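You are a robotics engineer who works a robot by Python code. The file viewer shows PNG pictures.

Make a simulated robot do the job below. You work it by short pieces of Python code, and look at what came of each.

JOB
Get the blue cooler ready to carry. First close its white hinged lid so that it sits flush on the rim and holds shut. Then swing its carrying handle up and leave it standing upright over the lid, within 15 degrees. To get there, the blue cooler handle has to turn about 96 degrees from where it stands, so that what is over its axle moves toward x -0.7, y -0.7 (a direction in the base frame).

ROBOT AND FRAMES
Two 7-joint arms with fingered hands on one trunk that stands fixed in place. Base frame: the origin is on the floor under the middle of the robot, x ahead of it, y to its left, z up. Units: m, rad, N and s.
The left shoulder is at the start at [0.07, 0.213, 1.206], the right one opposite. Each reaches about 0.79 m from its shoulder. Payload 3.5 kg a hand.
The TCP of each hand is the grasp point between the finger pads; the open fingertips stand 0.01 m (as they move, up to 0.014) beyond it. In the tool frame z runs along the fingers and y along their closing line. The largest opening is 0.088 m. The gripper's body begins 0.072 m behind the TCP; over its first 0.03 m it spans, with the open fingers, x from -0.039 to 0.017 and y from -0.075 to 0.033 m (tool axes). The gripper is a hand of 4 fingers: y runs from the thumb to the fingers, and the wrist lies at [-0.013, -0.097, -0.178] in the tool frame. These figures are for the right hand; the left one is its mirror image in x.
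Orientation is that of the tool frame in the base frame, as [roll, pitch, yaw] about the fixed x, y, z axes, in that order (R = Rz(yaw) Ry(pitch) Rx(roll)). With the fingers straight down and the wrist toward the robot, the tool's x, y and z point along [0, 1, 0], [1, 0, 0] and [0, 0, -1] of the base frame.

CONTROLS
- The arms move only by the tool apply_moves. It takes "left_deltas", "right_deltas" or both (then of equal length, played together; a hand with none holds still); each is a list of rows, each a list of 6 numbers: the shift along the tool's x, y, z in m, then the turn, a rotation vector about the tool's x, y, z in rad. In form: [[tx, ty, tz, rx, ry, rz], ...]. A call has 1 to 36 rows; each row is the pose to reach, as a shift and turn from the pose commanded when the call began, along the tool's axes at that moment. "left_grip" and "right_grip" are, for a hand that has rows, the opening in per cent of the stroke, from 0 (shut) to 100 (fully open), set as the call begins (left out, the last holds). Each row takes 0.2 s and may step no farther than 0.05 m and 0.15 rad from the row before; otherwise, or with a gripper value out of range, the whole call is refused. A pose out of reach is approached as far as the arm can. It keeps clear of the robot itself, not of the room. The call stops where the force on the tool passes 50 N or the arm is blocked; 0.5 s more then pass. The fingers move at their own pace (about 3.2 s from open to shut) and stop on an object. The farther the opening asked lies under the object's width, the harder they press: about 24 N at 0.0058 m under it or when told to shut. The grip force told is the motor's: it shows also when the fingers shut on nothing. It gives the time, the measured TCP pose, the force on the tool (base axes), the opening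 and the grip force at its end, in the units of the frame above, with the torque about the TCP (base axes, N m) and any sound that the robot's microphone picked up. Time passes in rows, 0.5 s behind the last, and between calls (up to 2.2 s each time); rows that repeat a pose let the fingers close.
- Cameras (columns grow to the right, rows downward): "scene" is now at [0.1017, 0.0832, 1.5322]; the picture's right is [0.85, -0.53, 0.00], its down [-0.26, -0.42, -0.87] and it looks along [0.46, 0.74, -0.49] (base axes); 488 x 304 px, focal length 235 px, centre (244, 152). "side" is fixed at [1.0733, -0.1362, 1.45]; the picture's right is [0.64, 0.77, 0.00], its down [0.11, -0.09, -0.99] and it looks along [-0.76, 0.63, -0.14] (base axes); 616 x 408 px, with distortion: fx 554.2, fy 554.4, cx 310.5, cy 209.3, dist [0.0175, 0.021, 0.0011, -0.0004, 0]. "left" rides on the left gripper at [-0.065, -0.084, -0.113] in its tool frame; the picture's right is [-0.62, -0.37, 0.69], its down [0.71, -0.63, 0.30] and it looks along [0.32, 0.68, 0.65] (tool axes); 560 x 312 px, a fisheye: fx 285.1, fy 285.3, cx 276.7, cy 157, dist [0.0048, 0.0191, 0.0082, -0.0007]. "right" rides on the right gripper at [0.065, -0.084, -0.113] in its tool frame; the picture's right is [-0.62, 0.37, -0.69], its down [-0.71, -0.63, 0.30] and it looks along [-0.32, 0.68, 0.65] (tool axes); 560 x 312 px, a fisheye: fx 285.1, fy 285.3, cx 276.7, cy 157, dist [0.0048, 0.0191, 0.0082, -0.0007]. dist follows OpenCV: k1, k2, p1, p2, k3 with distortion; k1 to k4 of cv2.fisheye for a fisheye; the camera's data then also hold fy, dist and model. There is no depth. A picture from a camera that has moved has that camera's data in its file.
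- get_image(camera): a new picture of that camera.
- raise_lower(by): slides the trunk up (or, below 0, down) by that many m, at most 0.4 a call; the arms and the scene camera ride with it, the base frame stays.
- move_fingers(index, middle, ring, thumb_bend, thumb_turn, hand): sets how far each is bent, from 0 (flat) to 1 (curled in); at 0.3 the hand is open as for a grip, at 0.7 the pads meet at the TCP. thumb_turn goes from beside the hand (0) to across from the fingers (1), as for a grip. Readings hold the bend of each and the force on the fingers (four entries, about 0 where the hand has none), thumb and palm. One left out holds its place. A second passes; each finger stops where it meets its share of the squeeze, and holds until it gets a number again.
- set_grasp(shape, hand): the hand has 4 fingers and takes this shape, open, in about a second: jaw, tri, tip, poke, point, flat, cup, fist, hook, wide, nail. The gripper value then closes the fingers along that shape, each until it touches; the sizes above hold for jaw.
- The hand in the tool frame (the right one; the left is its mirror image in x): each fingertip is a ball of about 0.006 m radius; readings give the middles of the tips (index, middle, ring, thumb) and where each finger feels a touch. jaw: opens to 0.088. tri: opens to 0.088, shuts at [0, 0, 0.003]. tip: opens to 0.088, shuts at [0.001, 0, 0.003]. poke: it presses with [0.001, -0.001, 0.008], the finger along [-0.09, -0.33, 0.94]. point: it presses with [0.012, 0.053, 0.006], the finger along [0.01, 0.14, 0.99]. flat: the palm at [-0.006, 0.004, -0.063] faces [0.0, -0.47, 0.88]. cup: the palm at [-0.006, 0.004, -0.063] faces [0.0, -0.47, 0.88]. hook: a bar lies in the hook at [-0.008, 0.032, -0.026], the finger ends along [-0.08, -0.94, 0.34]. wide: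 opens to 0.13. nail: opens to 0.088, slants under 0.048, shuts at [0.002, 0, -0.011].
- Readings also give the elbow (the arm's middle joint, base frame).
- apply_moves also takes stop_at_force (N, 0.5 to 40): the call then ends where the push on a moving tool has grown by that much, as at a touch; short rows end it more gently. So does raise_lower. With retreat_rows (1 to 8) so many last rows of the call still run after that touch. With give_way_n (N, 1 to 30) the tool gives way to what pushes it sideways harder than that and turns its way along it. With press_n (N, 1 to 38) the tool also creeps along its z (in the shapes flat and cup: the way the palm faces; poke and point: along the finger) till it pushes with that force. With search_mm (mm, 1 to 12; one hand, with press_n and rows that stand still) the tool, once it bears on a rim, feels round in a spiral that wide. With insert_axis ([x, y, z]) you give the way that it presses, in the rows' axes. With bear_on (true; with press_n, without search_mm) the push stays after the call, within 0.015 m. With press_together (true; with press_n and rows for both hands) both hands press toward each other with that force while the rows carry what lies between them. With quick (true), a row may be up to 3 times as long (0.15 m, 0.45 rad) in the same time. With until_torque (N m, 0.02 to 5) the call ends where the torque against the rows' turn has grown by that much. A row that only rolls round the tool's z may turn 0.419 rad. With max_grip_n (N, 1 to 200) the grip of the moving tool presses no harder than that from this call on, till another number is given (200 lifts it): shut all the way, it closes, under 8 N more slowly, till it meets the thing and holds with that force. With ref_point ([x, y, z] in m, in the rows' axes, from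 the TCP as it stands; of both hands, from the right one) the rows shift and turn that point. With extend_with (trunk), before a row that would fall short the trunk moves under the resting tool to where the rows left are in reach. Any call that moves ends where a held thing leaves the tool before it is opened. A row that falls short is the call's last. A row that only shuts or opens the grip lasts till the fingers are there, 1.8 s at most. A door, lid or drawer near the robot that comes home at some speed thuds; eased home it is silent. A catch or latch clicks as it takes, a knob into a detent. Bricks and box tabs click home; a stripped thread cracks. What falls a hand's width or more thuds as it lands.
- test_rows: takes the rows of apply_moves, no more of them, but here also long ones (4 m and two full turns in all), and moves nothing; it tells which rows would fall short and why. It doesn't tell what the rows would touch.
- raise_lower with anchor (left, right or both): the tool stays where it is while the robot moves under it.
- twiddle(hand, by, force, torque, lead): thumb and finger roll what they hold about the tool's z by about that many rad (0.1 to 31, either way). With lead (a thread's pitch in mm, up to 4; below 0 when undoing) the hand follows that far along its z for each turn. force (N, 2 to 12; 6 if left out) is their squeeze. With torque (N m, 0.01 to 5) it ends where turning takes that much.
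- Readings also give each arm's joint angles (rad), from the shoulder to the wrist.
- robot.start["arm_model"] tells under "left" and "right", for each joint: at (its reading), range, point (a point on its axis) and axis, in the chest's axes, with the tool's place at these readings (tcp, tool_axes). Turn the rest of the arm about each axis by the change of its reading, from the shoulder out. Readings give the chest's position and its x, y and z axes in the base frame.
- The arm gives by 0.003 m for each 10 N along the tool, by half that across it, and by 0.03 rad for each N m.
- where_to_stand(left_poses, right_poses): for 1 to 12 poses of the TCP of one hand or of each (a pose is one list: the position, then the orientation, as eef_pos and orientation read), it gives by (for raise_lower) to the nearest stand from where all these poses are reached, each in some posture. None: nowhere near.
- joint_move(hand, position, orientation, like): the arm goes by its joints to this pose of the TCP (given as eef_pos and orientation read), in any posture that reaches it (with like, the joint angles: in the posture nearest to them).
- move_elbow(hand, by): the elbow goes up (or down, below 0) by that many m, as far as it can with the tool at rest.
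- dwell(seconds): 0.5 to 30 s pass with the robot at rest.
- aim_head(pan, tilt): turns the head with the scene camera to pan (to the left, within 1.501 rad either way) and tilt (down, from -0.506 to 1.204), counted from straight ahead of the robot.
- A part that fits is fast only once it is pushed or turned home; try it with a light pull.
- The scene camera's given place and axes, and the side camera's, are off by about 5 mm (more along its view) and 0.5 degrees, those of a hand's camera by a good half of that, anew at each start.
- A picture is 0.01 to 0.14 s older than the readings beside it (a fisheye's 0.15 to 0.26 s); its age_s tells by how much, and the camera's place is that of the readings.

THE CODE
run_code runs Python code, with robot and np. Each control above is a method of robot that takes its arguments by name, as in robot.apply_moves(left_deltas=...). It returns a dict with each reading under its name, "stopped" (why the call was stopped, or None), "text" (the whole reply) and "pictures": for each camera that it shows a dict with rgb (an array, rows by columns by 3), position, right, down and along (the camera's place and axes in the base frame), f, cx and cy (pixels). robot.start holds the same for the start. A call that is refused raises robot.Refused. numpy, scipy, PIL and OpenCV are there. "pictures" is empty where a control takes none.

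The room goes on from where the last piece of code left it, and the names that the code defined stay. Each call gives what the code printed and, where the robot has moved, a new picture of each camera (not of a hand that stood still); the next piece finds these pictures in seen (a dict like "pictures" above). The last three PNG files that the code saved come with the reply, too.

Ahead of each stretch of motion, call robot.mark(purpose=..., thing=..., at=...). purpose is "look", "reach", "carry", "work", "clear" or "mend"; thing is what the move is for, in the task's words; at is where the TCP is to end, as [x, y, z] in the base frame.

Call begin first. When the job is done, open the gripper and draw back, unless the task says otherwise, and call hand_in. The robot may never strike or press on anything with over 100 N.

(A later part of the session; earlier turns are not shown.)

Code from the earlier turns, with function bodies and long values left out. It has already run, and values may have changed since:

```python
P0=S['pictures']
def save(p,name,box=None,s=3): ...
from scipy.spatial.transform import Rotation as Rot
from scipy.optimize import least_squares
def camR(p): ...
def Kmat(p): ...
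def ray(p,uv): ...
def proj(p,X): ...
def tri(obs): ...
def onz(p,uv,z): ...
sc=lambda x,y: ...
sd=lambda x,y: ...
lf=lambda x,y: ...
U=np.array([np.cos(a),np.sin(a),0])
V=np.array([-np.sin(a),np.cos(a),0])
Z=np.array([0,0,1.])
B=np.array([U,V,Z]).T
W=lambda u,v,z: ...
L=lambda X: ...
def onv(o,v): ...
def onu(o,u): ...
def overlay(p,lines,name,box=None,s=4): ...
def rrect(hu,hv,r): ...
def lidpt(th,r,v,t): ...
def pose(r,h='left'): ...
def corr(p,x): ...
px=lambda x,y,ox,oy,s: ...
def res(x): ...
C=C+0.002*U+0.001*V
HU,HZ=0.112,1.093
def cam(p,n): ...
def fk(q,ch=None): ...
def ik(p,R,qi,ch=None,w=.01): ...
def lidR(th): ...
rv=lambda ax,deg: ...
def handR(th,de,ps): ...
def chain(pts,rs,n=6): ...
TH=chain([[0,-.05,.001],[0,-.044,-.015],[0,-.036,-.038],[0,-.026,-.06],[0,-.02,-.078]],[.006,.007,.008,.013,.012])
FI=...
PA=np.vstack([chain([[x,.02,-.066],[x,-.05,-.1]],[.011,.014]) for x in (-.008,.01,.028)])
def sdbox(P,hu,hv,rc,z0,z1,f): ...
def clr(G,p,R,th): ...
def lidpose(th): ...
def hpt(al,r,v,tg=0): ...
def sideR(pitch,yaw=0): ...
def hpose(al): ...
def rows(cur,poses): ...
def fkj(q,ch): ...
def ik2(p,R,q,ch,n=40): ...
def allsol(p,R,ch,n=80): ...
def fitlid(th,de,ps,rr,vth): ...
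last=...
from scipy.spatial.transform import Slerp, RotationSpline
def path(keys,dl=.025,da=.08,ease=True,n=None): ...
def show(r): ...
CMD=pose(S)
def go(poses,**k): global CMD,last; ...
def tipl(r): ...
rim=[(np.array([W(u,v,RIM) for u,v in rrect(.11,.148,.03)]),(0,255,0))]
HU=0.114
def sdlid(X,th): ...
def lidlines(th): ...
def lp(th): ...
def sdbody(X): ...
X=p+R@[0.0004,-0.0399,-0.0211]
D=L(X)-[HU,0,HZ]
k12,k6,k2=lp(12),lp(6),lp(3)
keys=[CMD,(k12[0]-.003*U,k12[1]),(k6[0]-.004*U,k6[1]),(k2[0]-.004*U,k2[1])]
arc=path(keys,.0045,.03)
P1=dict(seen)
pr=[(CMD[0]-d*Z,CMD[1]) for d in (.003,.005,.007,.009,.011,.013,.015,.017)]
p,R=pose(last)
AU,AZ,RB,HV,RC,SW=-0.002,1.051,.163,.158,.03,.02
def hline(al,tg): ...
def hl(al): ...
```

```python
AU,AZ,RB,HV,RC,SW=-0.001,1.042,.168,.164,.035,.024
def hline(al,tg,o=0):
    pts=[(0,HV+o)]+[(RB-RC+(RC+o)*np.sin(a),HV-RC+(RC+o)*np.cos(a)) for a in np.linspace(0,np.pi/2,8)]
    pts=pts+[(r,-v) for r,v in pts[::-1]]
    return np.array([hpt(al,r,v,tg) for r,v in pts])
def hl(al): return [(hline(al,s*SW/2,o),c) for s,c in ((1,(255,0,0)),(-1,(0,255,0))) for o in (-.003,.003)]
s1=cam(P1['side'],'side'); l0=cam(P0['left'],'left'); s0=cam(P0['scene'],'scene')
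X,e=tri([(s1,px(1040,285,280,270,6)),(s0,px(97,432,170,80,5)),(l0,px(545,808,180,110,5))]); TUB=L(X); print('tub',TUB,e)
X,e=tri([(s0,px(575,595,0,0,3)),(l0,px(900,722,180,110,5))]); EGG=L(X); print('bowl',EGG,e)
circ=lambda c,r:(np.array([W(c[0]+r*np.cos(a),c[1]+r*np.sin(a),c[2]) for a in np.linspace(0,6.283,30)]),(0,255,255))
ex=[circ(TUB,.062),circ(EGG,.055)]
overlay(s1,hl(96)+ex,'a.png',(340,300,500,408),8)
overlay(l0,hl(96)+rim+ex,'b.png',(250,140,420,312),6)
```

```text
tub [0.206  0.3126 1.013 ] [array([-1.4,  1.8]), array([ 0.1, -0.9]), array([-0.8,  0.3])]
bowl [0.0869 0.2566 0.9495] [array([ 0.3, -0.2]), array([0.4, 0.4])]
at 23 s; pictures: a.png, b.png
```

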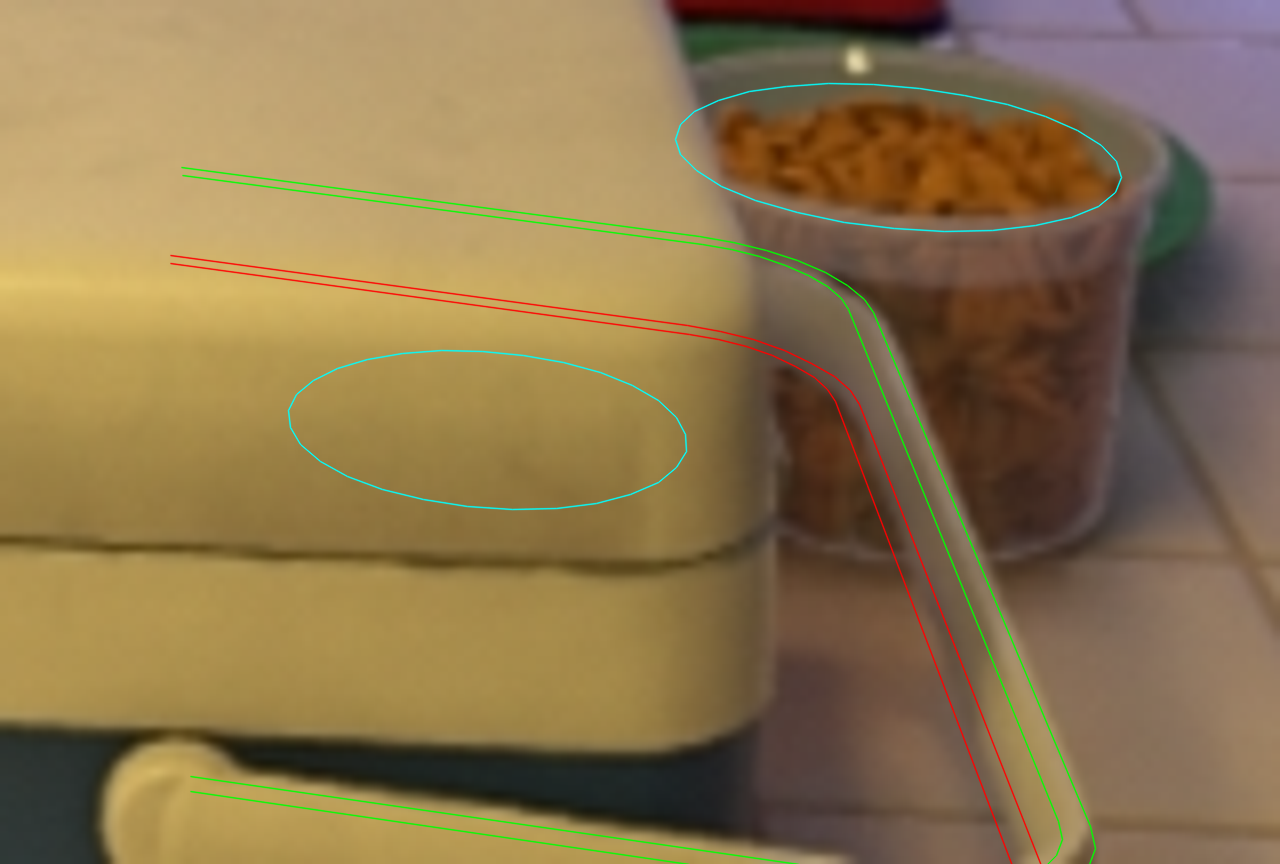

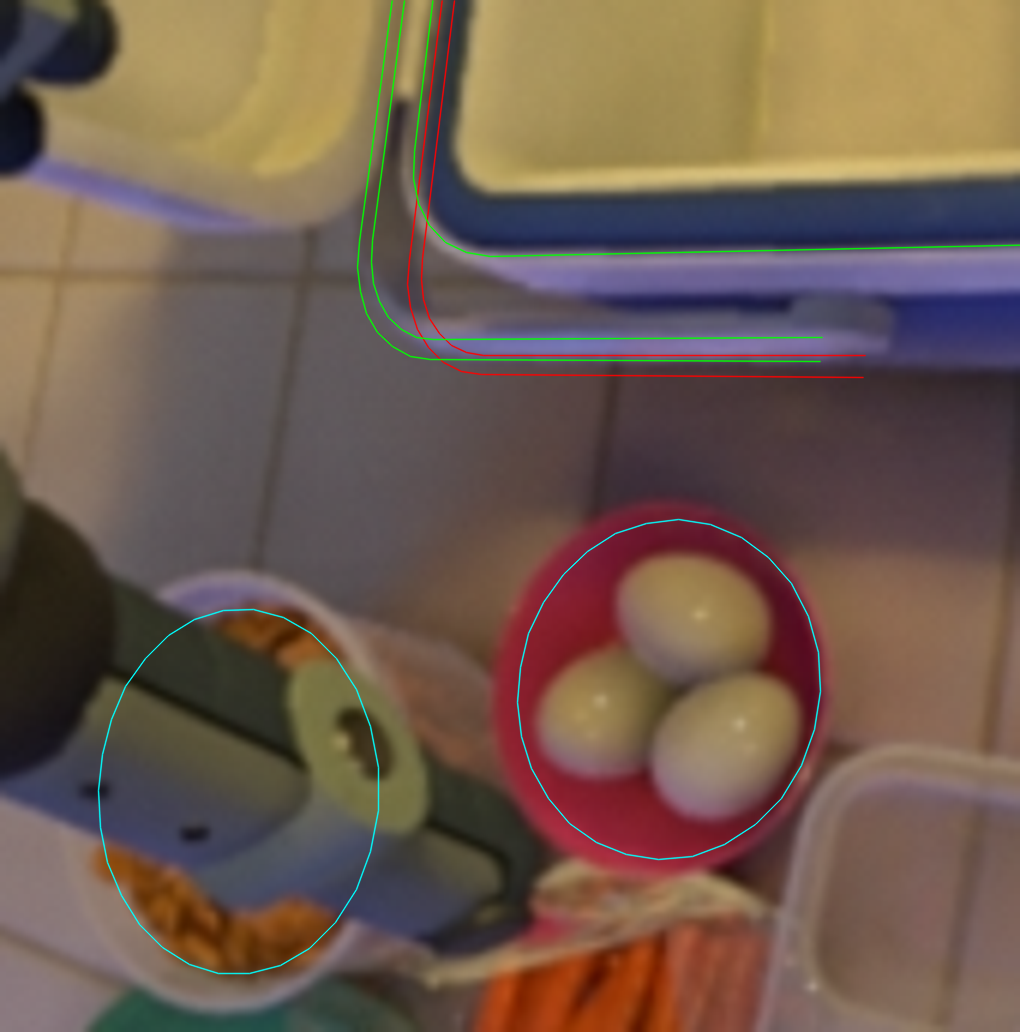

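```python
AZ,RB,SW=1.043,.169,.025
def sdcool(X): return sdbox((X-C)@B,.114,.150,.03,.915,1.141,.010)
def sdtab(X): return sdbox((X-C)@B+[.117,0,0],.011,.034,.002,1.094,1.106,.001)
def sdcyl(X,c,r,zt):
    P=(X-C)@B; w=np.c_[np.hypot(P[:,0]-c[0],P[:,1]-c[1])-r,P[:,2]-zt]; return np.linalg.norm(np.maximum(w,0),axis=1)+np.minimum(w.max(1),0)
def hco(X,al):
    P=(np.atleast_2d(X)-C)@B-[AU,0,AZ];a=np.radians(al); return np.c_[P[:,0]*np.sin(a)+P[:,2]*np.cos(a),P[:,1],P[:,0]*np.cos(a)-P[:,2]*np.sin(a)]
def sdhan(X,al):
    P=hco(X,al); q=np.c_[P[:,0]-(RB-RC),np.abs(P[:,1])-(HV-RC)]; d=np.abs(np.linalg.norm(np.maximum(q,0),axis=1)+np.minimum(q.max(1),0)-RC)-.0035
    w=np.c_[d,np.abs(P[:,2])-SW/2,-P[:,0]-.015]; return np.linalg.norm(np.maximum(w,0),axis=1)+np.minimum(w.max(1),0)
IX=chain([[-.005,.011,.004],[-.006,.016,-.01],[-.008,.023,-.028],[-.012,.024,-.064]],[.006,.007,.0075,.008])
MR=np.vstack([chain([[x,.064,-.004],[k,.05,-.035],[k,.024,-.064]],[.006,.0075,.008]) for x,k in [(.009,.009),(.025,.03)]])
TS=chain([[-.052,.02,-.045],[-.02,-.03,-.085]],[.007,.013])
CM=np.vstack([chain([[-.065,-.084,-.113],[0,-.06,-.12]],[.02,.008]),chain([[.012,-.05,-.115],[.013,-.097,-.178]],[.036,.04])])
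H2=np.vstack([IX,MR,PA,TS,CM]); H1=np.vstack([TH,FI,PA,CM])
def rep(G,p,R,al):
    X=p+G[:,:3]@R.T
    return np.array([(f-G[:,3]).min() for f in (np.minimum(sdcool(X),sdtab(X)),sdhan(X,al),sdcyl(X,(.21,.313),.07,1.025),sdcyl(X,EGG,.062,.972),X[:,2]-.915)]).round(3)
TIP=np.array([-.005,.011,.004])
def hpose(al,r=.146,v=.145,tg=.0195):
    R=sideR(np.interp(al,[0,96],[8,38]),0); R=rv(R@[0,.882,.471],8)@R
    return hpt(al,r,v,tg)-R@TIP,R
print('palm normal',B.T@hpose(96)[1]@[0,-.471,.882])
p0,R0=CMD
Rs=sideR(22); Rm=Slerp([0,1],Rot.from_matrix([R0,Rs]))
out=[CMD,(p0-.006*U+.006*Z,R0),(p0-.028*U+.022*Z+.015*V,Rm(.03).as_matrix()),(W(-.115,.11,1.165),Rm(.4).as_matrix()),(W(-.05,.20,1.15),Rm(.8).as_matrix()),(W(.045,.215,1.095),Rs)]
wayA=path(out,.03,.1)
for p,R in wayA: print(L(p),rep(H1,p,R,96))
inn=[out[-1],hpose(92,.135,.188,.012),hpose(96,.145,.175,.028),hpose(96,.146,.145,.027)]
wayB=path(inn,.014,.06)
for p,R in wayB: print('in',L(p+R@TIP),rep(H2,p,R,96))
als=[96,84,72,60,48,36,24,12,0]
for al in als: print(al,rep(H2,*hpose(al),al),rep(np.vstack([MR,PA,TS,CM]),*hpose(al),al))
print(len(wayA),robot.test_rows(left_deltas=rows(CMD,out[1:]+inn[1:]+[hpose(a) for a in als]))['text'])
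```

```text
palm normal [-0.0857 -0.9902 -0.1096]
[-0.1155 -0.0185  1.1204] [0.009 0.169 0.386 0.293 0.159]
[-0.1304 -0.0078  1.1306] [0.021 0.19  0.39  0.301 0.169]
[-0.1382  0.0025  1.1373] [0.027 0.201 0.388 0.305 0.176]
[-0.1424  0.0167  1.1441] [0.031 0.196 0.381 0.306 0.184]
[-0.1423  0.0346  1.1507] [0.035 0.184 0.368 0.298 0.191]
[-0.1383  0.055   1.1567] [0.037 0.169 0.351 0.284 0.199]
[-0.131   0.0765  1.1614] [0.037 0.154 0.331 0.269 0.206]
[-0.122   0.0969  1.1643] [0.034 0.138 0.31  0.252 0.212]
[-0.1129  0.1137  1.165 ] [0.029 0.125 0.291 0.237 0.217]
[-0.1041  0.1289  1.1643] [0.025 0.114 0.274 0.222 0.22 ]
[-0.0951  0.1437  1.1629] [0.023 0.104 0.257 0.208 0.223]
[-0.0855  0.158   1.1606] [0.019 0.095 0.24  0.194 0.226]
[-0.0751  0.172   1.1577] [0.018 0.089 0.223 0.18  0.225]
[-0.0638  0.1854  1.1543] [0.02  0.086 0.206 0.167 0.216]
[-0.0516  0.1984  1.1505] [0.026 0.087 0.19  0.155 0.208]
[-0.0358  0.2081  1.1437] [0.032 0.086 0.17  0.141 0.196]
[-0.0147  0.2124  1.1317] [0.033 0.08  0.146 0.124 0.181]
[0.0075 0.214  1.1182] [0.034 0.072 0.121 0.107 0.164]
[0.0281 0.2145 1.1055] [0.034 0.06  0.099 0.092 0.149]
[0.045 0.215 1.095] [0.035 0.055 0.082 0.079 0.136]
in [0.066  0.2154 1.0915] [0.059 0.058 0.061 0.069 0.126]
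in [0.0763 0.2136 1.0861] [0.058 0.054 0.052 0.064 0.121]
in [0.0876 0.2111 1.079 ] [0.055 0.048 0.043 0.056 0.113]
in [0.099  0.2077 1.0703] [0.053 0.041 0.034 0.047 0.104]
in [0.1097 0.2036 1.0602] [0.051 0.034 0.027 0.037 0.094]
in [0.1193 0.1988 1.0491] [0.05  0.026 0.023 0.025 0.082]
in [0.1274 0.1934 1.0373] [0.049 0.02  0.021 0.014 0.071]
in [0.1339 0.1875 1.0253] [0.048 0.014 0.02  0.006 0.058]
in [0.1376 0.1817 1.009 ] [ 0.046  0.01   0.022 -0.007  0.042]
in [0.1403 0.175  1.    ] [ 0.043  0.012  0.026 -0.011  0.033]
in [0.1419 0.1655 1.    ] [ 0.038  0.008  0.033 -0.009  0.033]
in [0.1418 0.1545 1.0004] [ 0.031  0.005  0.042 -0.006  0.033]
in [0.1414 0.145  1.0009] [ 0.025  0.002  0.05  -0.001  0.034]
96 [ 0.027 -0.005  0.05   0.004  0.041] [0.027 0.023 0.05  0.004 0.041]
84 [ 0.031 -0.005  0.049  0.032  0.073] [0.037 0.025 0.049 0.032 0.073]
72 [ 0.029 -0.005  0.053  0.06   0.105] [0.037 0.026 0.053 0.06  0.105]
60 [ 0.021 -0.005  0.068  0.088  0.136] [0.038 0.027 0.068 0.088 0.136]
48 [ 0.008 -0.004  0.09   0.113  0.165] [0.043 0.029 0.09  0.113 0.165]
36 [ 0.005 -0.004  0.114  0.136  0.191] [0.042 0.031 0.114 0.136 0.191]
24 [ 0.022 -0.003  0.138  0.156  0.212] [0.031 0.031 0.138 0.156 0.212]
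12 [ 0.028 -0.003  0.16   0.171  0.227] [0.028 0.03  0.16  0.171 0.227]
0 [ 0.033 -0.002  0.181  0.181  0.237] [0.033 0.03  0.181 0.181 0.237]
20 left hand would fall short: row 2 (row 2: joint 4 at its end (1 is at the shoulder); short by 0.012 m and 0.017 rad; another posture of the arm reaches the last pose; with extend_with the robot looks for a place from which the rows are in reach)
left fingertips at the last pose, as now bent (base frame): [[0.338, 0.681, 1.184], [0.336, 0.683, 1.17], [0.33, 0.685, 1.157], [0.307, 0.589, 1.186]]
at 25 s; pictures: scene, side
```

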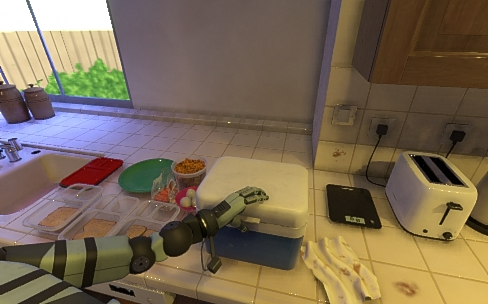

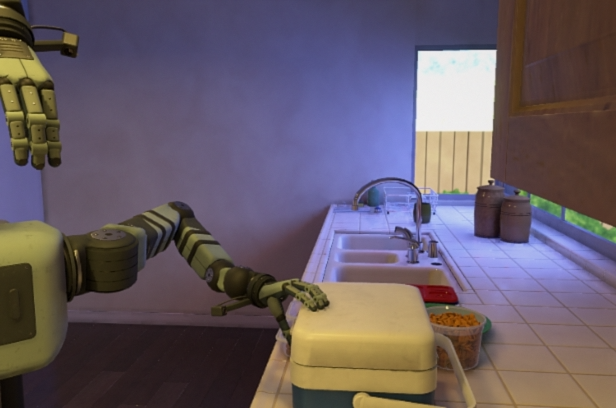

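```python
def sR(pitch,roll,yaw=0):
    R=sideR(pitch,yaw); return rv(R@[0,.882,.471],roll)@R
def touch(R,al,r,v,gap=0):
    for tg in np.arange(.015,.06,.0005):
        p=hpt(al,r,v,tg)-R@TIP
        if (sdhan(p+IX[:,:3]@R.T,al)-IX[:,3]).min()>=gap: return (p,R),tg
SH=np.array([.07,.213,1.206])
for pitch in (38,48,56):
  for roll in (15,25,35):
    for yaw in (-10,0):
        R=sR(pitch,roll,yaw); (p,_),tg=touch(R,96,.146,.145,.005); (p2,_),_=touch(R,96,.146,.165,.007)
        print(pitch,roll,yaw,round(tg,3),rep(np.vstack([MR,PA,TS,CM]),p,R,96),rep(H2,p2,R,96),np.linalg.norm(p+R@[.013,-.097,-.178]-SH).round(3),(B.T@R@[.09,-.33,.94]).round(2))
```

```text
38 15 -10 0.037 [-0.008  0.004  0.051 -0.003  0.032] [ 0.014  0.007  0.034 -0.003  0.04 ] 0.511 [ 0.03 -0.89 -0.46]
38 15 0 0.034 [ 0.016  0.014  0.049 -0.001  0.031] [ 0.037  0.007  0.031 -0.005  0.037] 0.538 [-0.09 -0.93 -0.36]
38 25 -10 0.042 [-0.021  0.004  0.049  0.001  0.033] [0.003 0.007 0.031 0.003 0.045] 0.519 [-0.07 -0.82 -0.58]
38 25 0 0.038 [0.003 0.008 0.045 0.004 0.032] [0.025 0.007 0.028 0.004 0.041] 0.544 [-0.19 -0.85 -0.49]
38 35 -10 0.051 [-0.033 -0.004  0.045  0.004  0.03 ] [-0.009  0.007  0.027  0.01   0.048] 0.526 [-0.17 -0.72 -0.68]
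38 35 0 0.044 [-0.011  0.003  0.042  0.01   0.032] [0.012 0.007 0.024 0.013 0.045] 0.55 [-0.27 -0.75 -0.6 ]
48 15 -10 0.037 [-0.002  0.01   0.052 -0.004  0.03 ] [ 0.019  0.007  0.034 -0.006  0.038] 0.53 [-0.05 -0.89 -0.46]
48 15 0 0.033 [ 0.021  0.016  0.046 -0.002  0.028] [ 0.037  0.007  0.03  -0.005  0.034] 0.555 [-0.15 -0.93 -0.34]
48 25 -10 0.041 [-0.01   0.006  0.049  0.     0.031] [0.011 0.007 0.031 0.001 0.042] 0.541 [-0.17 -0.82 -0.55]
48 25 0 0.037 [0.011 0.011 0.046 0.004 0.029] [0.032 0.007 0.029 0.002 0.038] 0.565 [-0.27 -0.85 -0.45]
48 35 -10 0.048 [-0.019 -0.001  0.045  0.005  0.029] [0.003 0.007 0.028 0.008 0.045] 0.551 [-0.29 -0.72 -0.64]
48 35 0 0.041 [-0.     0.006  0.042  0.011  0.03 ] [0.021 0.007 0.025 0.01  0.041] 0.573 [-0.37 -0.75 -0.54]
56 15 -10 0.037 [ 0.01   0.013  0.052 -0.003  0.029] [ 0.029  0.007  0.035 -0.005  0.038] 0.55 [-0.11 -0.89 -0.45]
56 15 0 0.032 [ 0.031  0.019  0.043 -0.001  0.028] [ 0.037  0.007  0.027 -0.007  0.033] 0.572 [-0.2  -0.93 -0.32]
56 25 -10 0.04 [0.006 0.009 0.049 0.001 0.031] [ 0.024  0.007  0.031 -0.001  0.041] 0.562 [-0.25 -0.82 -0.53]
56 25 0 0.035 [0.023 0.015 0.043 0.004 0.029] [ 0.037  0.007  0.027 -0.001  0.036] 0.584 [-0.33 -0.85 -0.4 ]
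56 35 -10 0.043 [0.001 0.005 0.045 0.008 0.032] [0.018 0.007 0.028 0.006 0.044] 0.574 [-0.37 -0.72 -0.59]
56 35 0 0.038 [0.016 0.01  0.04  0.011 0.03 ] [0.033 0.007 0.024 0.008 0.039] 0.594 [-0.44 -0.75 -0.48]
at 25 s; pictures: none, as the robot has not moved
```

```python
EG=[]
for a_,b_ in [((108,571),(603,713)),((78,608),(725,745)),((138,603),(693,617))]:
    X,e=tri([(s0,px(*a_,170,80,5)),(l0,px(*b_,250,140,6))]); EG.append(X); d=np.linalg.norm(X-l0['position']); print(L(X),e,'radii',d*np.array([63,78])/6/285)
X,e=tri([(s0,px(100,592,170,80,5)),(l0,px(662,688,250,140,6))]); BW=L(X); print(BW,e)
ex=[circ(BW,.06)]+[(np.array([x]),(255,0,0)) for x in EG]+[circ((.209,.31,1.022),.066)]
overlay(s0,ex,'a.png',(160,150,215,220),14)
overlay(l0,ex,'b.png',(250,190,420,312),6)
```

```text
[0.1071 0.267  0.9503] [array([-0.1,  0. ]), array([-0.1, -0.1])] radii [0.0211 0.0262]
[0.0615 0.2707 0.9511] [array([-0.2,  0.1]), array([-0.2, -0.3])] radii [0.0204 0.0252]
[0.0815 0.2321 0.9467] [array([-0.1,  0.1]), array([-0.1, -0.1])] radii [0.0208 0.0257]
[0.0814 0.2581 0.9552] [array([ 0.7, -0.5]), array([1.1, 1.3])]
at 25 s; pictures: a.png, b.png
```

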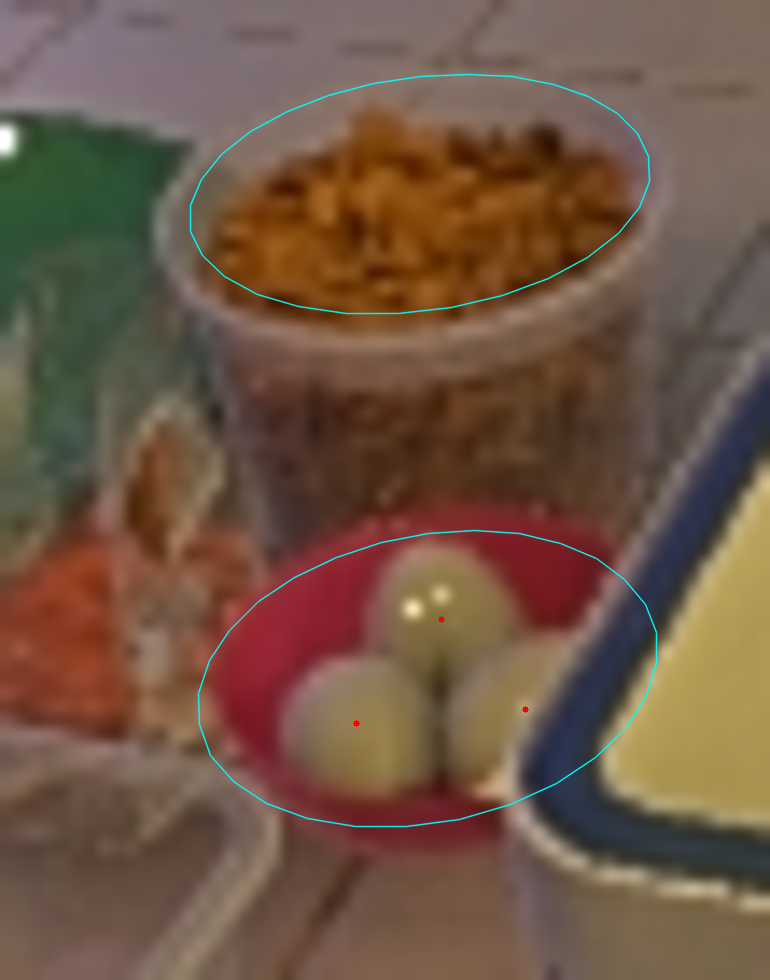

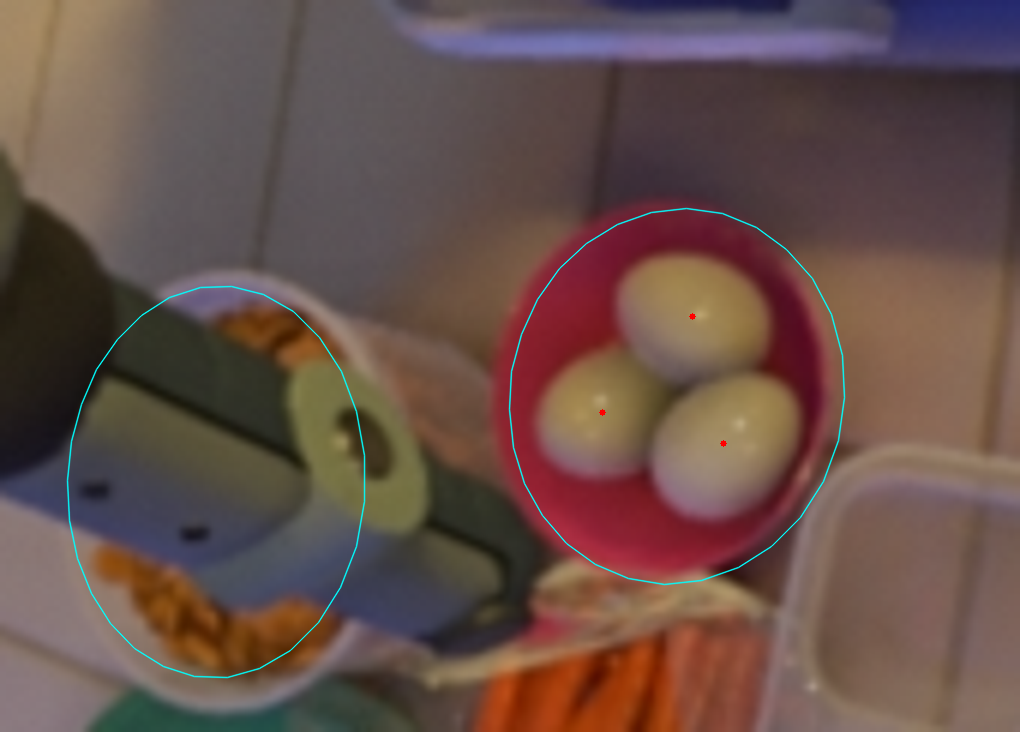

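```python
def sdegg(X): return np.min([np.linalg.norm(X-e,axis=1)-.025 for e in EG]+[sdcyl(X,(.08,.255),.062,.963)],axis=0)
def rep(G,p,R,al):
    X=p+G[:,:3]@R.T
    return np.array([(f-G[:,3]).min() for f in (np.minimum(sdcool(X),sdtab(X)),sdhan(X,al),sdcyl(X,(.203,.31),.073,1.025),sdegg(X),X[:,2]-.915)]).round(3)
for pitch in (42,48,52):
  for roll in (15,22,30):
    for r_,v_ in ((.146,.145),(.153,.141)):
        R=sR(pitch,roll,0); (p,_),tg=touch(R,96,r_,v_,.004); (p2,_),_=touch(R,96,r_,v_+.017,.005)
        print(pitch,roll,r_,round(tg,3),rep(np.vstack([MR,PA,TS,CM]),p,R,96),rep(H2,p2,R,96),np.linalg.norm(p2+R@[.013,-.097,-.178]-SH).round(3))
```

```text
42 15 0.146 0.033 [0.017 0.015 0.038 0.008 0.03 ] [0.035 0.005 0.025 0.007 0.036] 0.551
42 15 0.153 0.033 [0.014 0.014 0.038 0.013 0.03 ] [0.032 0.005 0.024 0.011 0.035] 0.555
42 22 0.146 0.035 [0.009 0.012 0.038 0.012 0.031] [0.028 0.005 0.023 0.012 0.039] 0.557
42 22 0.153 0.035 [0.006 0.012 0.038 0.018 0.031] [0.024 0.005 0.023 0.016 0.038] 0.561
42 30 0.146 0.039 [-0.001  0.008  0.035  0.017  0.032] [0.018 0.005 0.019 0.019 0.042] 0.562
42 30 0.153 0.039 [-0.004  0.008  0.035  0.023  0.032] [0.015 0.005 0.019 0.023 0.04 ] 0.567
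48 15 0.146 0.032 [0.021 0.017 0.037 0.008 0.029] [0.035 0.005 0.023 0.006 0.035] 0.562
48 15 0.153 0.032 [0.02  0.016 0.036 0.013 0.028] [0.037 0.005 0.022 0.01  0.034] 0.567
48 22 0.146 0.035 [0.014 0.013 0.037 0.012 0.03 ] [0.032 0.005 0.023 0.011 0.037] 0.569
48 22 0.153 0.035 [0.013 0.014 0.037 0.017 0.029] [0.03  0.005 0.022 0.015 0.036] 0.574
48 30 0.146 0.037 [0.006 0.01  0.035 0.017 0.031] [0.024 0.005 0.02  0.017 0.04 ] 0.576
48 30 0.153 0.037 [0.006 0.011 0.034 0.023 0.031] [0.023 0.005 0.02  0.022 0.039] 0.581
52 15 0.146 0.032 [0.026 0.018 0.035 0.007 0.029] [0.035 0.005 0.022 0.005 0.034] 0.57
52 15 0.153 0.032 [0.025 0.017 0.035 0.013 0.028] [0.039 0.005 0.021 0.009 0.033] 0.575
52 22 0.146 0.034 [0.02  0.015 0.035 0.011 0.03 ] [0.035 0.005 0.022 0.01  0.036] 0.578
52 22 0.153 0.034 [0.02  0.016 0.036 0.017 0.029] [0.036 0.005 0.021 0.014 0.035] 0.583
52 30 0.146 0.036 [0.013 0.011 0.034 0.017 0.031] [0.029 0.005 0.02  0.016 0.039] 0.586
52 30 0.153 0.036 [0.014 0.013 0.033 0.023 0.03 ] [0.029 0.005 0.019 0.021 0.038] 0.591
at 25 s; pictures: none, as the robot has not moved
```

```python
Rs=sR(30,15); Rm=Slerp([0,1],Rot.from_matrix([R0,Rs])); Ry=rv(Z,-6)@R0
out=[CMD,(p0-.006*U+.005*Z+.004*V,R0),(p0-.018*U+.02*Z+.035*V,Rm(.04).as_matrix()),(W(-.108,.125,1.16),Rm(.33).as_matrix()),(W(-.045,.2,1.15),Rm(.72).as_matrix()),(W(.055,.212,1.095),Rs)]
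wayA=path(out,.035,.11)
print([rep(H1,p,R,96).min() for p,R in wayA])
def hR(al): return sR(np.interp(al,[0,96],[10,45]),np.interp(al,[0,50,96],[5,8,18]))
def hp(al,gap=0): return touch(hR(al),al,.153,.141,gap)[0]
inn=[out[-1],(hpt(96,.14,.182,-.015)-sR(41,18)@TIP,sR(41,18)),(hpt(96,.153,.172,.017)-hR(96)@TIP,hR(96)),touch(hR(96),96,.153,.158,.005)[0],hp(96,.004)]
t=robot.test_rows(left_deltas=rows(CMD,wayA+inn[1:]+[hp(a) for a in als]))['text']; print(len(wayA),t)
if t.startswith('every'):
    robot.mark(purpose='reach',thing='blue cooler handle',at=list(inn[-1][0]))
    go(wayA)
    last=robot.move_fingers(index=.66,middle=.2,ring=.2,thumb_bend=.2,thumb_turn=0,hand='left'); show(last); print(last['left_fingertips'],last['left_bend'])
```

```text
[np.float64(0.009), np.float64(0.013), np.float64(0.021), np.float64(0.029), np.float64(0.033), np.float64(0.034), np.float64(0.027), np.float64(0.021), np.float64(0.018), np.float64(0.017), np.float64(0.02), np.float64(0.026), np.float64(0.033), np.float64(0.036), np.float64(0.036), np.float64(0.035), np.float64(0.033), np.float64(0.032)]
18 every row is in reach
left fingertips at the last pose, as now bent (base frame): [[0.342, 0.68, 1.189], [0.34, 0.682, 1.175], [0.335, 0.682, 1.161], [0.312, 0.588, 1.196]]
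t 31.8 stop None tcp [0.0533 0.2107 1.0938] F [-0.2124 -0.0698  0.8   ] ff [0.0, 0.0, 0.0, 0.0, 0.0, 0.0] q [0.281, 2.166, 1.597, 1.347, -0.693, -0.41, 0.677] chest 1.2073
   left joints allow a turn about the tool's z of: [0.873, -1.396]
  off [-0.0017 -0.0013 -0.0012] 0.018
t 33.1 stop None tcp [0.0537 0.211  1.0935] F [0.3557 0.4934 0.    ] ff [0.1, 0.1, 0.0, 0.1, 0.0, 0.0] q [0.281, 2.166, 1.597, 1.347, -0.693, -0.41, 0.677] chest 1.2073
[[-0.0051, 0.0114, 0.004], [0.0089, 0.0644, 0.0003], [0.0241, 0.062, -0.0045], [-0.0404, -0.0562, -0.0097]] [0.64, 0.2, 0.2, 0.33, 0.66]
at 33 s; pictures: scene, left, side
```

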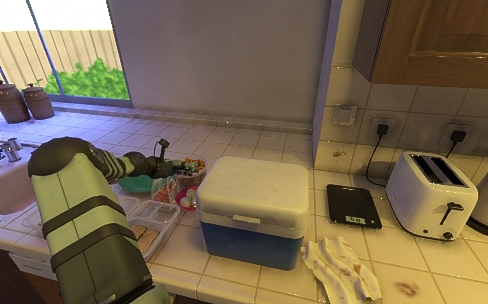

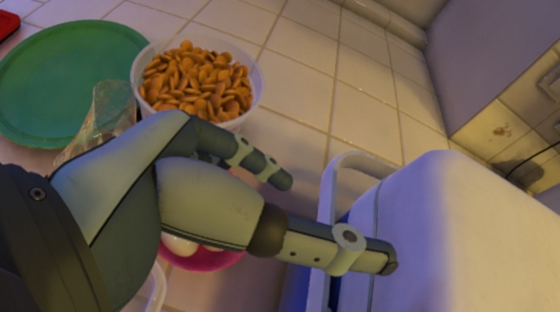

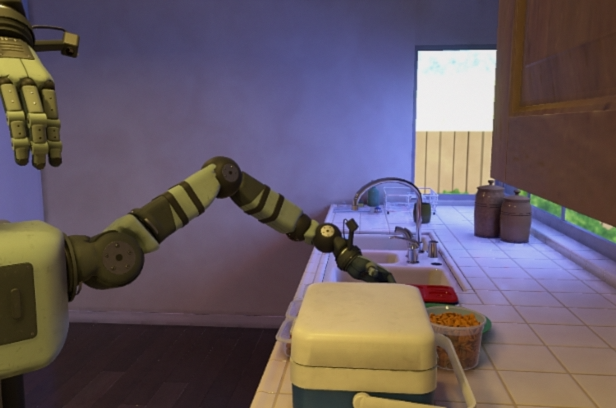

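```python
g=robot.get_image(camera='left'); print(g['text'])
l2=cam(g['pictures']['left'],'left')
overlay(l2,hl(96)+rim,'a.png',None,2)
```

```text
taken
at 33 s; pictures: a.png
```

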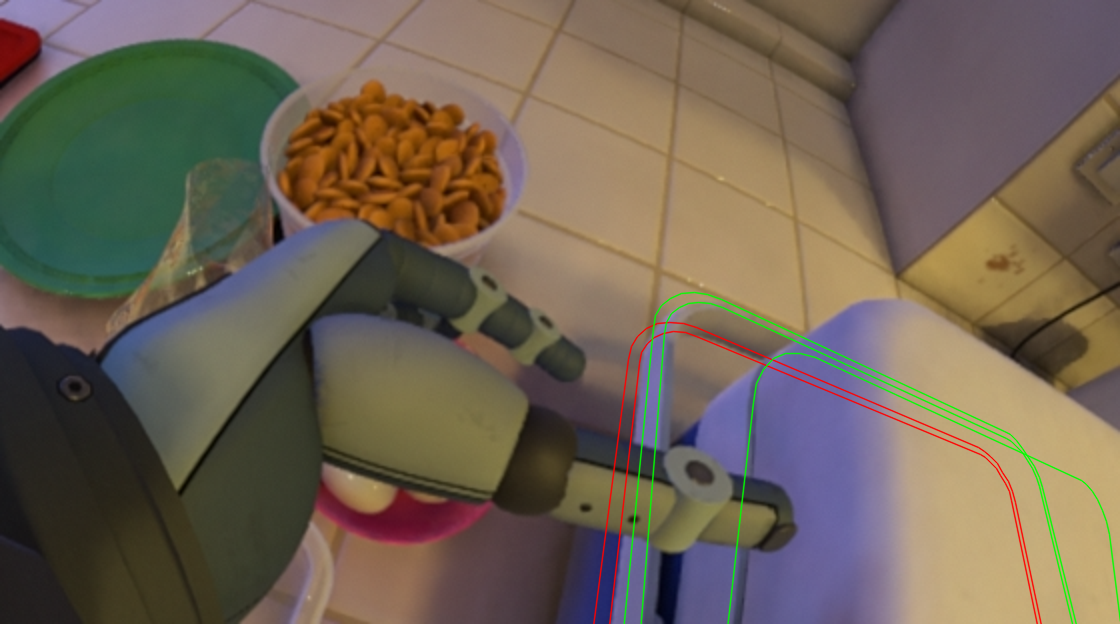

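```python
last=robot.move_fingers(thumb_bend=.1,thumb_turn=0,hand='left'); show(last); print(last['left_fingertips'],last['left_bend']); print(last['text'])
```

```text
t 34.4 stop None tcp [0.0537 0.2109 1.0935] F [0.993  0.7028 0.4   ] ff [0.1, 0.1, 0.0, 0.0, 0.0, 0.0] q [0.281, 2.164, 1.597, 1.346, -0.693, -0.41, 0.677] chest 1.2073
[[-0.0051, 0.0103, 0.0036], [0.0089, 0.0644, 0.0003], [0.0241, 0.062, -0.0045], [-0.0747, -0.048, -0.0367]] [0.65, 0.2, 0.2, 0.24, 0.33]
time_s: 34.4
left_eef_pos: [0.3047, 0.7184, 1.0935]
left_orientation: [-2.492, 0.971, -2.851]
left_contact_force: [0.2, 1.2, 0.4]
left_mean force: [0.09, 0.05, -0.13]
left_ft_torque: [0.03, -0.04, 0.02]
left_width: 0.0852
left_grip_force: 0.1
left_shape: fingers
left_bend: [0.65, 0.2, 0.2, 0.24, 0.33]
left_finger forces: [0.1, 0.1, 0.0, 0.0, 0.0, 0.0]
left_fingertips: [[-0.0051, 0.0103, 0.0036], [0.0089, 0.0644, 0.0003], [0.0241, 0.062, -0.0045], [-0.0747, -0.048, -0.0367]]
left_joint angles: [0.281, 2.164, 1.597, 1.346, -0.693, -0.41, 0.677]
left_elbow: [0.0319, 0.4725, 1.3427]
right_eef_pos: [0.4684, 0.0087, 1.4209]
right_orientation: [-3.141, 0.006, 1.573]
right_contact_force: [0.4, -0.1, 0.4]
right_mean force: [-0.2, 0.01, 0.12]
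right_ft_torque: [-0.01, 0.01, 0.0]
right_width: 0.0879
right_grip_force: 0.1
right_shape: jaw
right_bend: [0.3, 0.3, 0.3, 0.3, 0.97]
right_finger forces: [0.0, 0.0, 0.1, 0.1, 0.0, 0.0]
right_fingertips: [[0.0051, 0.049, 0.0023], [-0.0094, 0.0505, 0.0029], [-0.0236, 0.0501, 0.0005], [0.0002, -0.0492, 0.0012]]
right_joint angles: [2.943, -0.295, 0.553, 0.901, 0.894, -1.272, -0.293]
right_elbow: [0.1487, -0.1094, 1.4726]
trunk travel left (down, up): [-0.77, 0.07]
chest position: [0.0018, 0.0027, 1.2073]
chest axes: [[1.0, 0.0, -0.0013], [0.0, 1.0, -0.0027], [0.0013, 0.0027, 1.0]]
head pan, tilt: [1.014, 0.51]
at 34 s; pictures: scene, left, side
```

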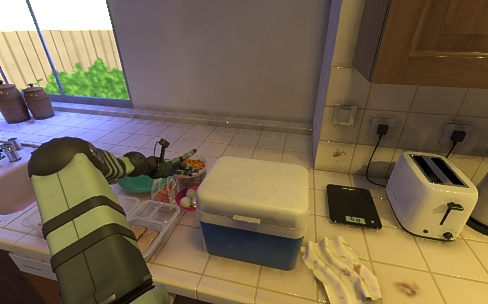

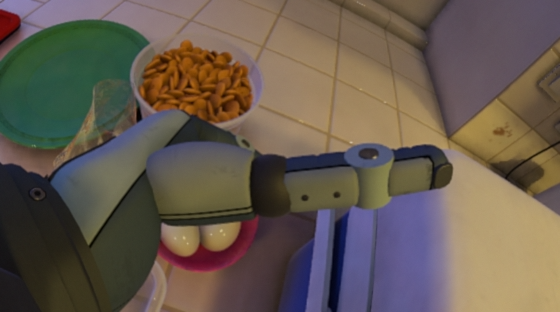

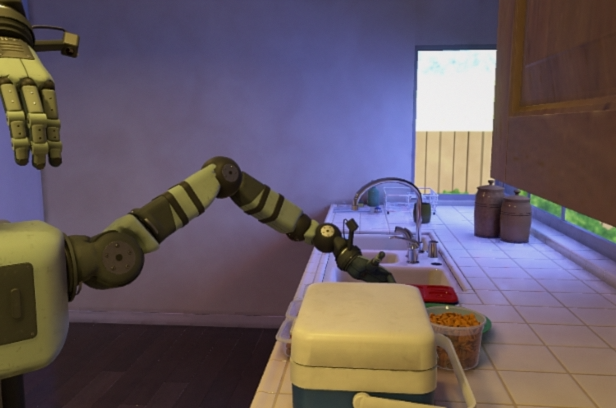

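```python
last=robot.move_fingers(thumb_bend=.1,thumb_turn=0,hand='left'); show(last); print(last['left_fingertips'],last['left_bend'])
TS=chain([last['left_fingertips'][3],[-.012,-.022,-.078]],[.008,.013],10)
H2=np.vstack([IX,MR,PA,TS,CM])
wayB=path(inn,.014,.06)
for p,R in wayB: print('in',L(p+R@TIP),rep(H2,p,R,96),rep(TS,p,R,96)[:2])
for al in als: print(al,rep(IX,*hp(al),al)[:2],rep(np.vstack([MR,PA,CM]),*hp(al),al),rep(TS,*hp(al),al)[:2])
```

```text
t 35.6 stop None tcp [0.0537 0.2109 1.0935] F [ 0.5638 -0.4267  0.6   ] ff [0.0, 0.0, 0.0, 0.0, 0.1, 0.1] q [0.281, 2.164, 1.597, 1.346, -0.693, -0.41, 0.677] chest 1.2073
[[-0.0051, 0.0103, 0.0036], [0.0089, 0.0644, 0.0003], [0.0241, 0.062, -0.0045], [-0.0901, -0.0337, -0.0717]] [0.65, 0.2, 0.2, 0.17, 0.03]
in [0.0763 0.2096 1.0915] [0.054 0.055 0.046 0.072 0.131] [0.096 0.119]
in [0.087  0.2062 1.0878] [0.05  0.051 0.039 0.069 0.127] [0.092 0.116]
in [0.0989 0.2023 1.0825] [0.048 0.045 0.03  0.066 0.121] [0.086 0.111]
in [0.1109 0.198  1.0753] [0.046 0.038 0.022 0.063 0.114] [0.079 0.105]
in [0.122  0.1933 1.0665] [0.047 0.029 0.017 0.057 0.104] [0.073 0.098]
in [0.1316 0.1884 1.0564] [0.047 0.019 0.013 0.048 0.094] [0.068 0.089]
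in [0.1387 0.183  1.0454] [0.047 0.01  0.011 0.041 0.082] [0.065 0.079]
in [0.1434 0.1782 1.032 ] [0.047 0.006 0.009 0.032 0.068] [0.063 0.068]
in [0.1471 0.1744 1.0168] [0.047 0.004 0.011 0.021 0.052] [0.063 0.057]
in [0.15   0.1687 1.0064] [0.043 0.004 0.014 0.016 0.042] [0.061 0.047]
in [0.1483 0.1576 0.9999] [0.031 0.005 0.024 0.013 0.035] [0.05  0.034]
in [0.1479 0.1484 0.996 ] [0.021 0.005 0.031 0.013 0.031] [0.042 0.024]
in [0.1477 0.141  0.9937] [0.013 0.004 0.037 0.015 0.029] [0.036 0.017]
96 [0.031 0.   ] [0.015 0.023 0.038 0.018 0.034] [0.036 0.019]
84 [0.037 0.   ] [0.033 0.025 0.039 0.045 0.067] [0.037 0.023]
72 [0.036 0.   ] [0.033 0.026 0.042 0.073 0.101] [0.035 0.026]
60 [0.028 0.   ] [0.036 0.027 0.06  0.099 0.134] [0.036 0.028]
48 [0.013 0.   ] [0.043 0.028 0.085 0.124 0.164] [0.047 0.031]
36 [0.009 0.   ] [0.041 0.029 0.11  0.147 0.191] [0.06  0.033]
24 [0.026 0.   ] [0.028 0.028 0.134 0.165 0.214] [0.072 0.034]
12 [0.041 0.   ] [0.025 0.028 0.158 0.18  0.23 ] [0.08  0.036]
0 [0.049 0.   ] [0.031 0.027 0.179 0.192 0.241] [0.082 0.038]
at 36 s; pictures: scene, left, side
```

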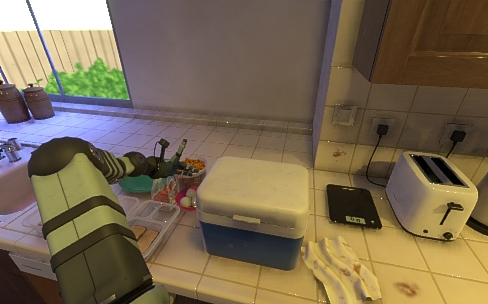

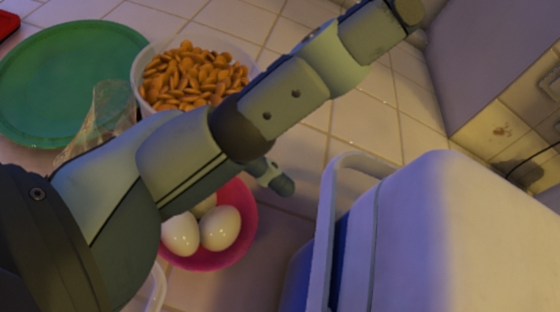

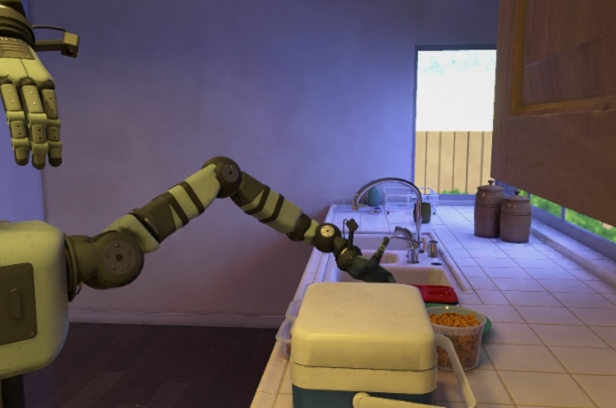

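```python
obs=[(l2,px(*q,0,0,2)) for q in [(262,150),(285,100),(480,100),(526,175),(510,220),(470,247),(272,195)]]+[(s1,px(*q,340,300,8)) for q in [(1170,155),(900,52),(950,225),(1120,205),(760,52),(760,210)]]+[(s0,px(*q,160,150,14)) for q in [(155,230),(380,350),(670,170),(560,300)]]
def f(x):
    pts=np.array([W(x[0]+x[3]*np.cos(a),x[1]+x[3]*np.sin(a),x[2]) for a in np.linspace(0,6.283,1500)])
    return [np.linalg.norm(proj(c,pts)-uv,axis=1).min() for c,uv in obs]
s=least_squares(f,[.203,.31,1.022,.072],diff_step=1e-3); print(s.x,s.fun)
TB=s.x
overlay(cam(seen['left'],'left'),hl(96)+[circ(TB,TB[3])]+tipl(last)+[(np.array([p+R@TIP for p,R in wayB]),(255,255,0))],'a.png',(120,20,460,312),4)
print([round(float((sdcyl(p+H2[:,:3]@R.T,TB,TB[3],TB[2])-H2[:,3]).min()),3) for p,R in wayB])
```

```text
[0.2052 0.3124 1.0178 0.0733] [0.8902 0.5369 0.6298 0.9408 0.2794 0.445  0.1199 1.2937 0.9157 0.5479
 0.1808 0.9752 0.8644 0.2082 0.1806 0.5621 0.2321]
[0.053, 0.045, 0.036, 0.028, 0.022, 0.017, 0.014, 0.013, 0.014, 0.017, 0.028, 0.035, 0.041]
at 36 s; pictures: a.png
```

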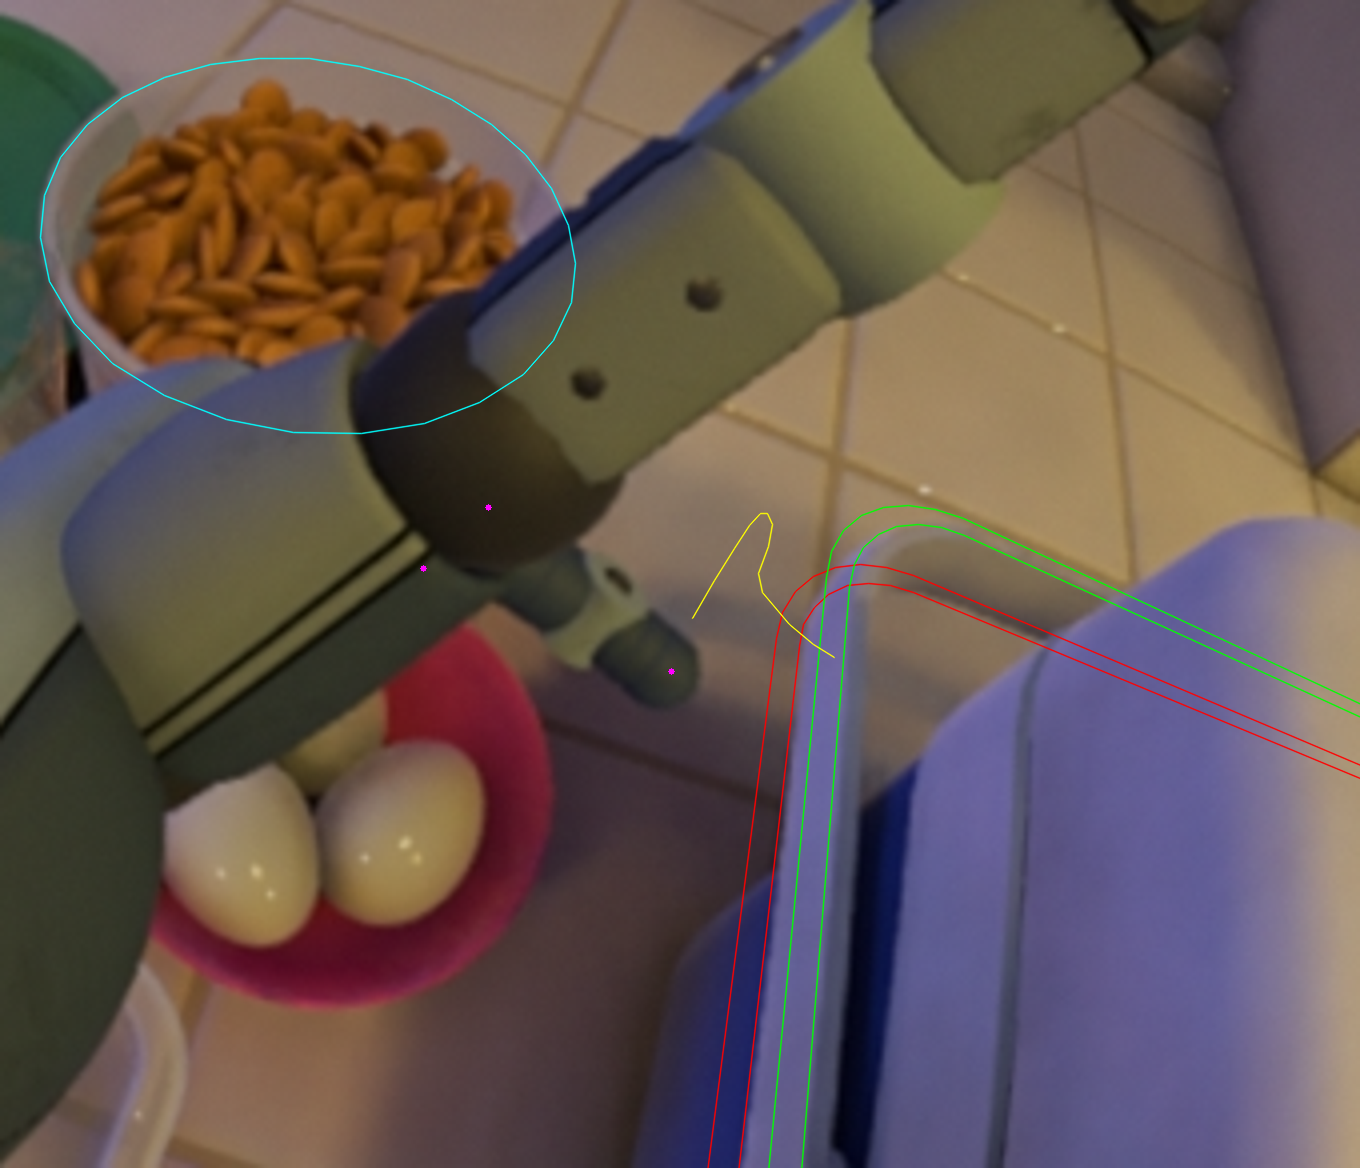

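```python
CMD=pose(last); HV,RB=.1615,.168
def hp(al,gap=0): return touch(hR(al),al,.151,.140,gap)[0]
inn=[CMD,(hpt(96,.135,.181,-.015)-sR(41,18)@TIP,sR(41,18)),(hpt(96,.151,.171,.017)-hR(96)@TIP,hR(96)),touch(hR(96),96,.152,.157,.006)[0],hp(96,.004)]
wayB=path(inn,.012,.06)
print(np.min([rep(H2,p,R,96) for p,R in wayB],axis=0))
t=robot.test_rows(left_deltas=rows(CMD,wayB+[hp(a) for a in als]))['text']; print(len(wayB),t)
if t.startswith('every'):
    robot.mark(purpose='reach',thing='blue cooler handle',at=list(inn[-1][0]))
    go(wayB)
```

```text
[0.012 0.004 0.012 0.012 0.03 ]
15 every row is in reach
left fingertips at the last pose, as now bent (base frame): [[0.332, 0.646, 1.193], [0.34, 0.697, 1.174], [0.333, 0.696, 1.16], [0.264, 0.631, 1.294]]
t 39.6 stop None tcp [0.1333 0.1413 0.998 ] F [-0.4977 -0.6342 -0.6   ] ff [0.0, 0.0, 0.1, 0.0, 0.0, 0.0] q [-0.326, 1.841, 2.463, 0.932, -0.202, -0.649, 0.618] chest 1.2079
   left joints allow a turn about the tool's z of: [1.047, -0.175]
  off [-0.0005  0.0013 -0.0009] 0.006
at 40 s; pictures: scene, left, side
```

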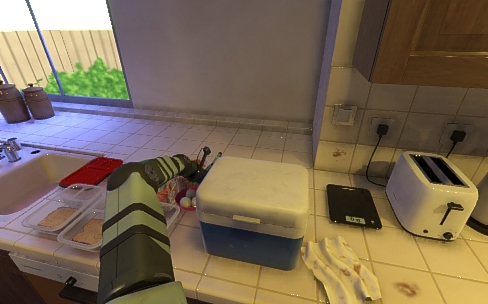

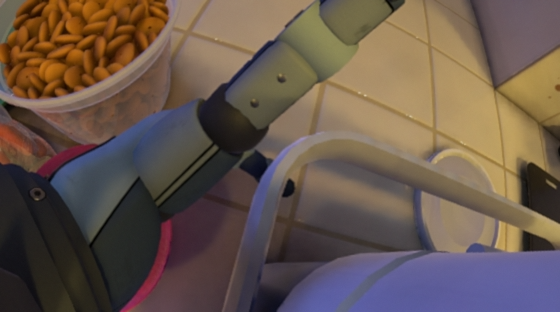

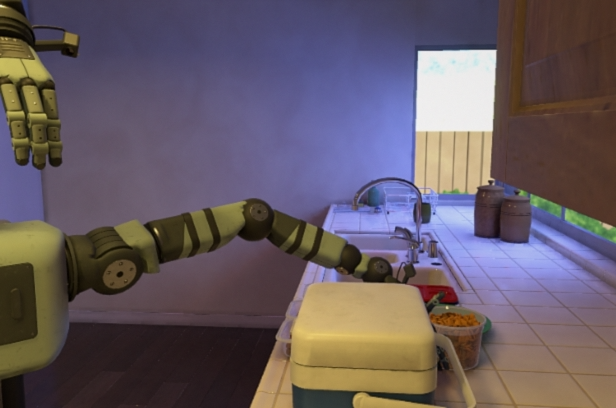

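```python
arc=path([CMD]+[hp(a) for a in (90,80,70,60)],.009,.05)
robot.mark(purpose='work',thing='blue cooler handle',at=list(hp(0)[0]))
go(arc); print(last['left_fingertips'],last['left_bend'])
overlay(cam(robot.get_image(camera='side')['pictures']['side'],'side'),hl(60)+rim+tipl(last),'a.png',(280,210,500,408),5)
```

```text
t 42.8 stop None tcp [0.1296 0.1401 1.0978] F [ 0.8479 -0.1451 -1.4   ] ff [0.7, 0.0, 0.0, 0.1, 0.1, 0.0] q [0.079, 2.046, 2.042, 1.215, -0.433, -0.401, 0.764] chest 1.2078
   left_touch: [[-0.0062, 0.0128, -0.0061], -, -, -]
   left joints allow a turn about the tool's z of: [1.047, -0.873]
  off [-0.0001  0.0009 -0.0007] 0.005
[[-0.0022, 0.0128, 0.0038], [0.0089, 0.0644, 0.0003], [0.0241, 0.062, -0.0045], [-0.0895, -0.0368, -0.0745]] [0.62, 0.2, 0.2, 0.05, 0.02]
at 43 s; pictures: scene, left, side, a.png
```

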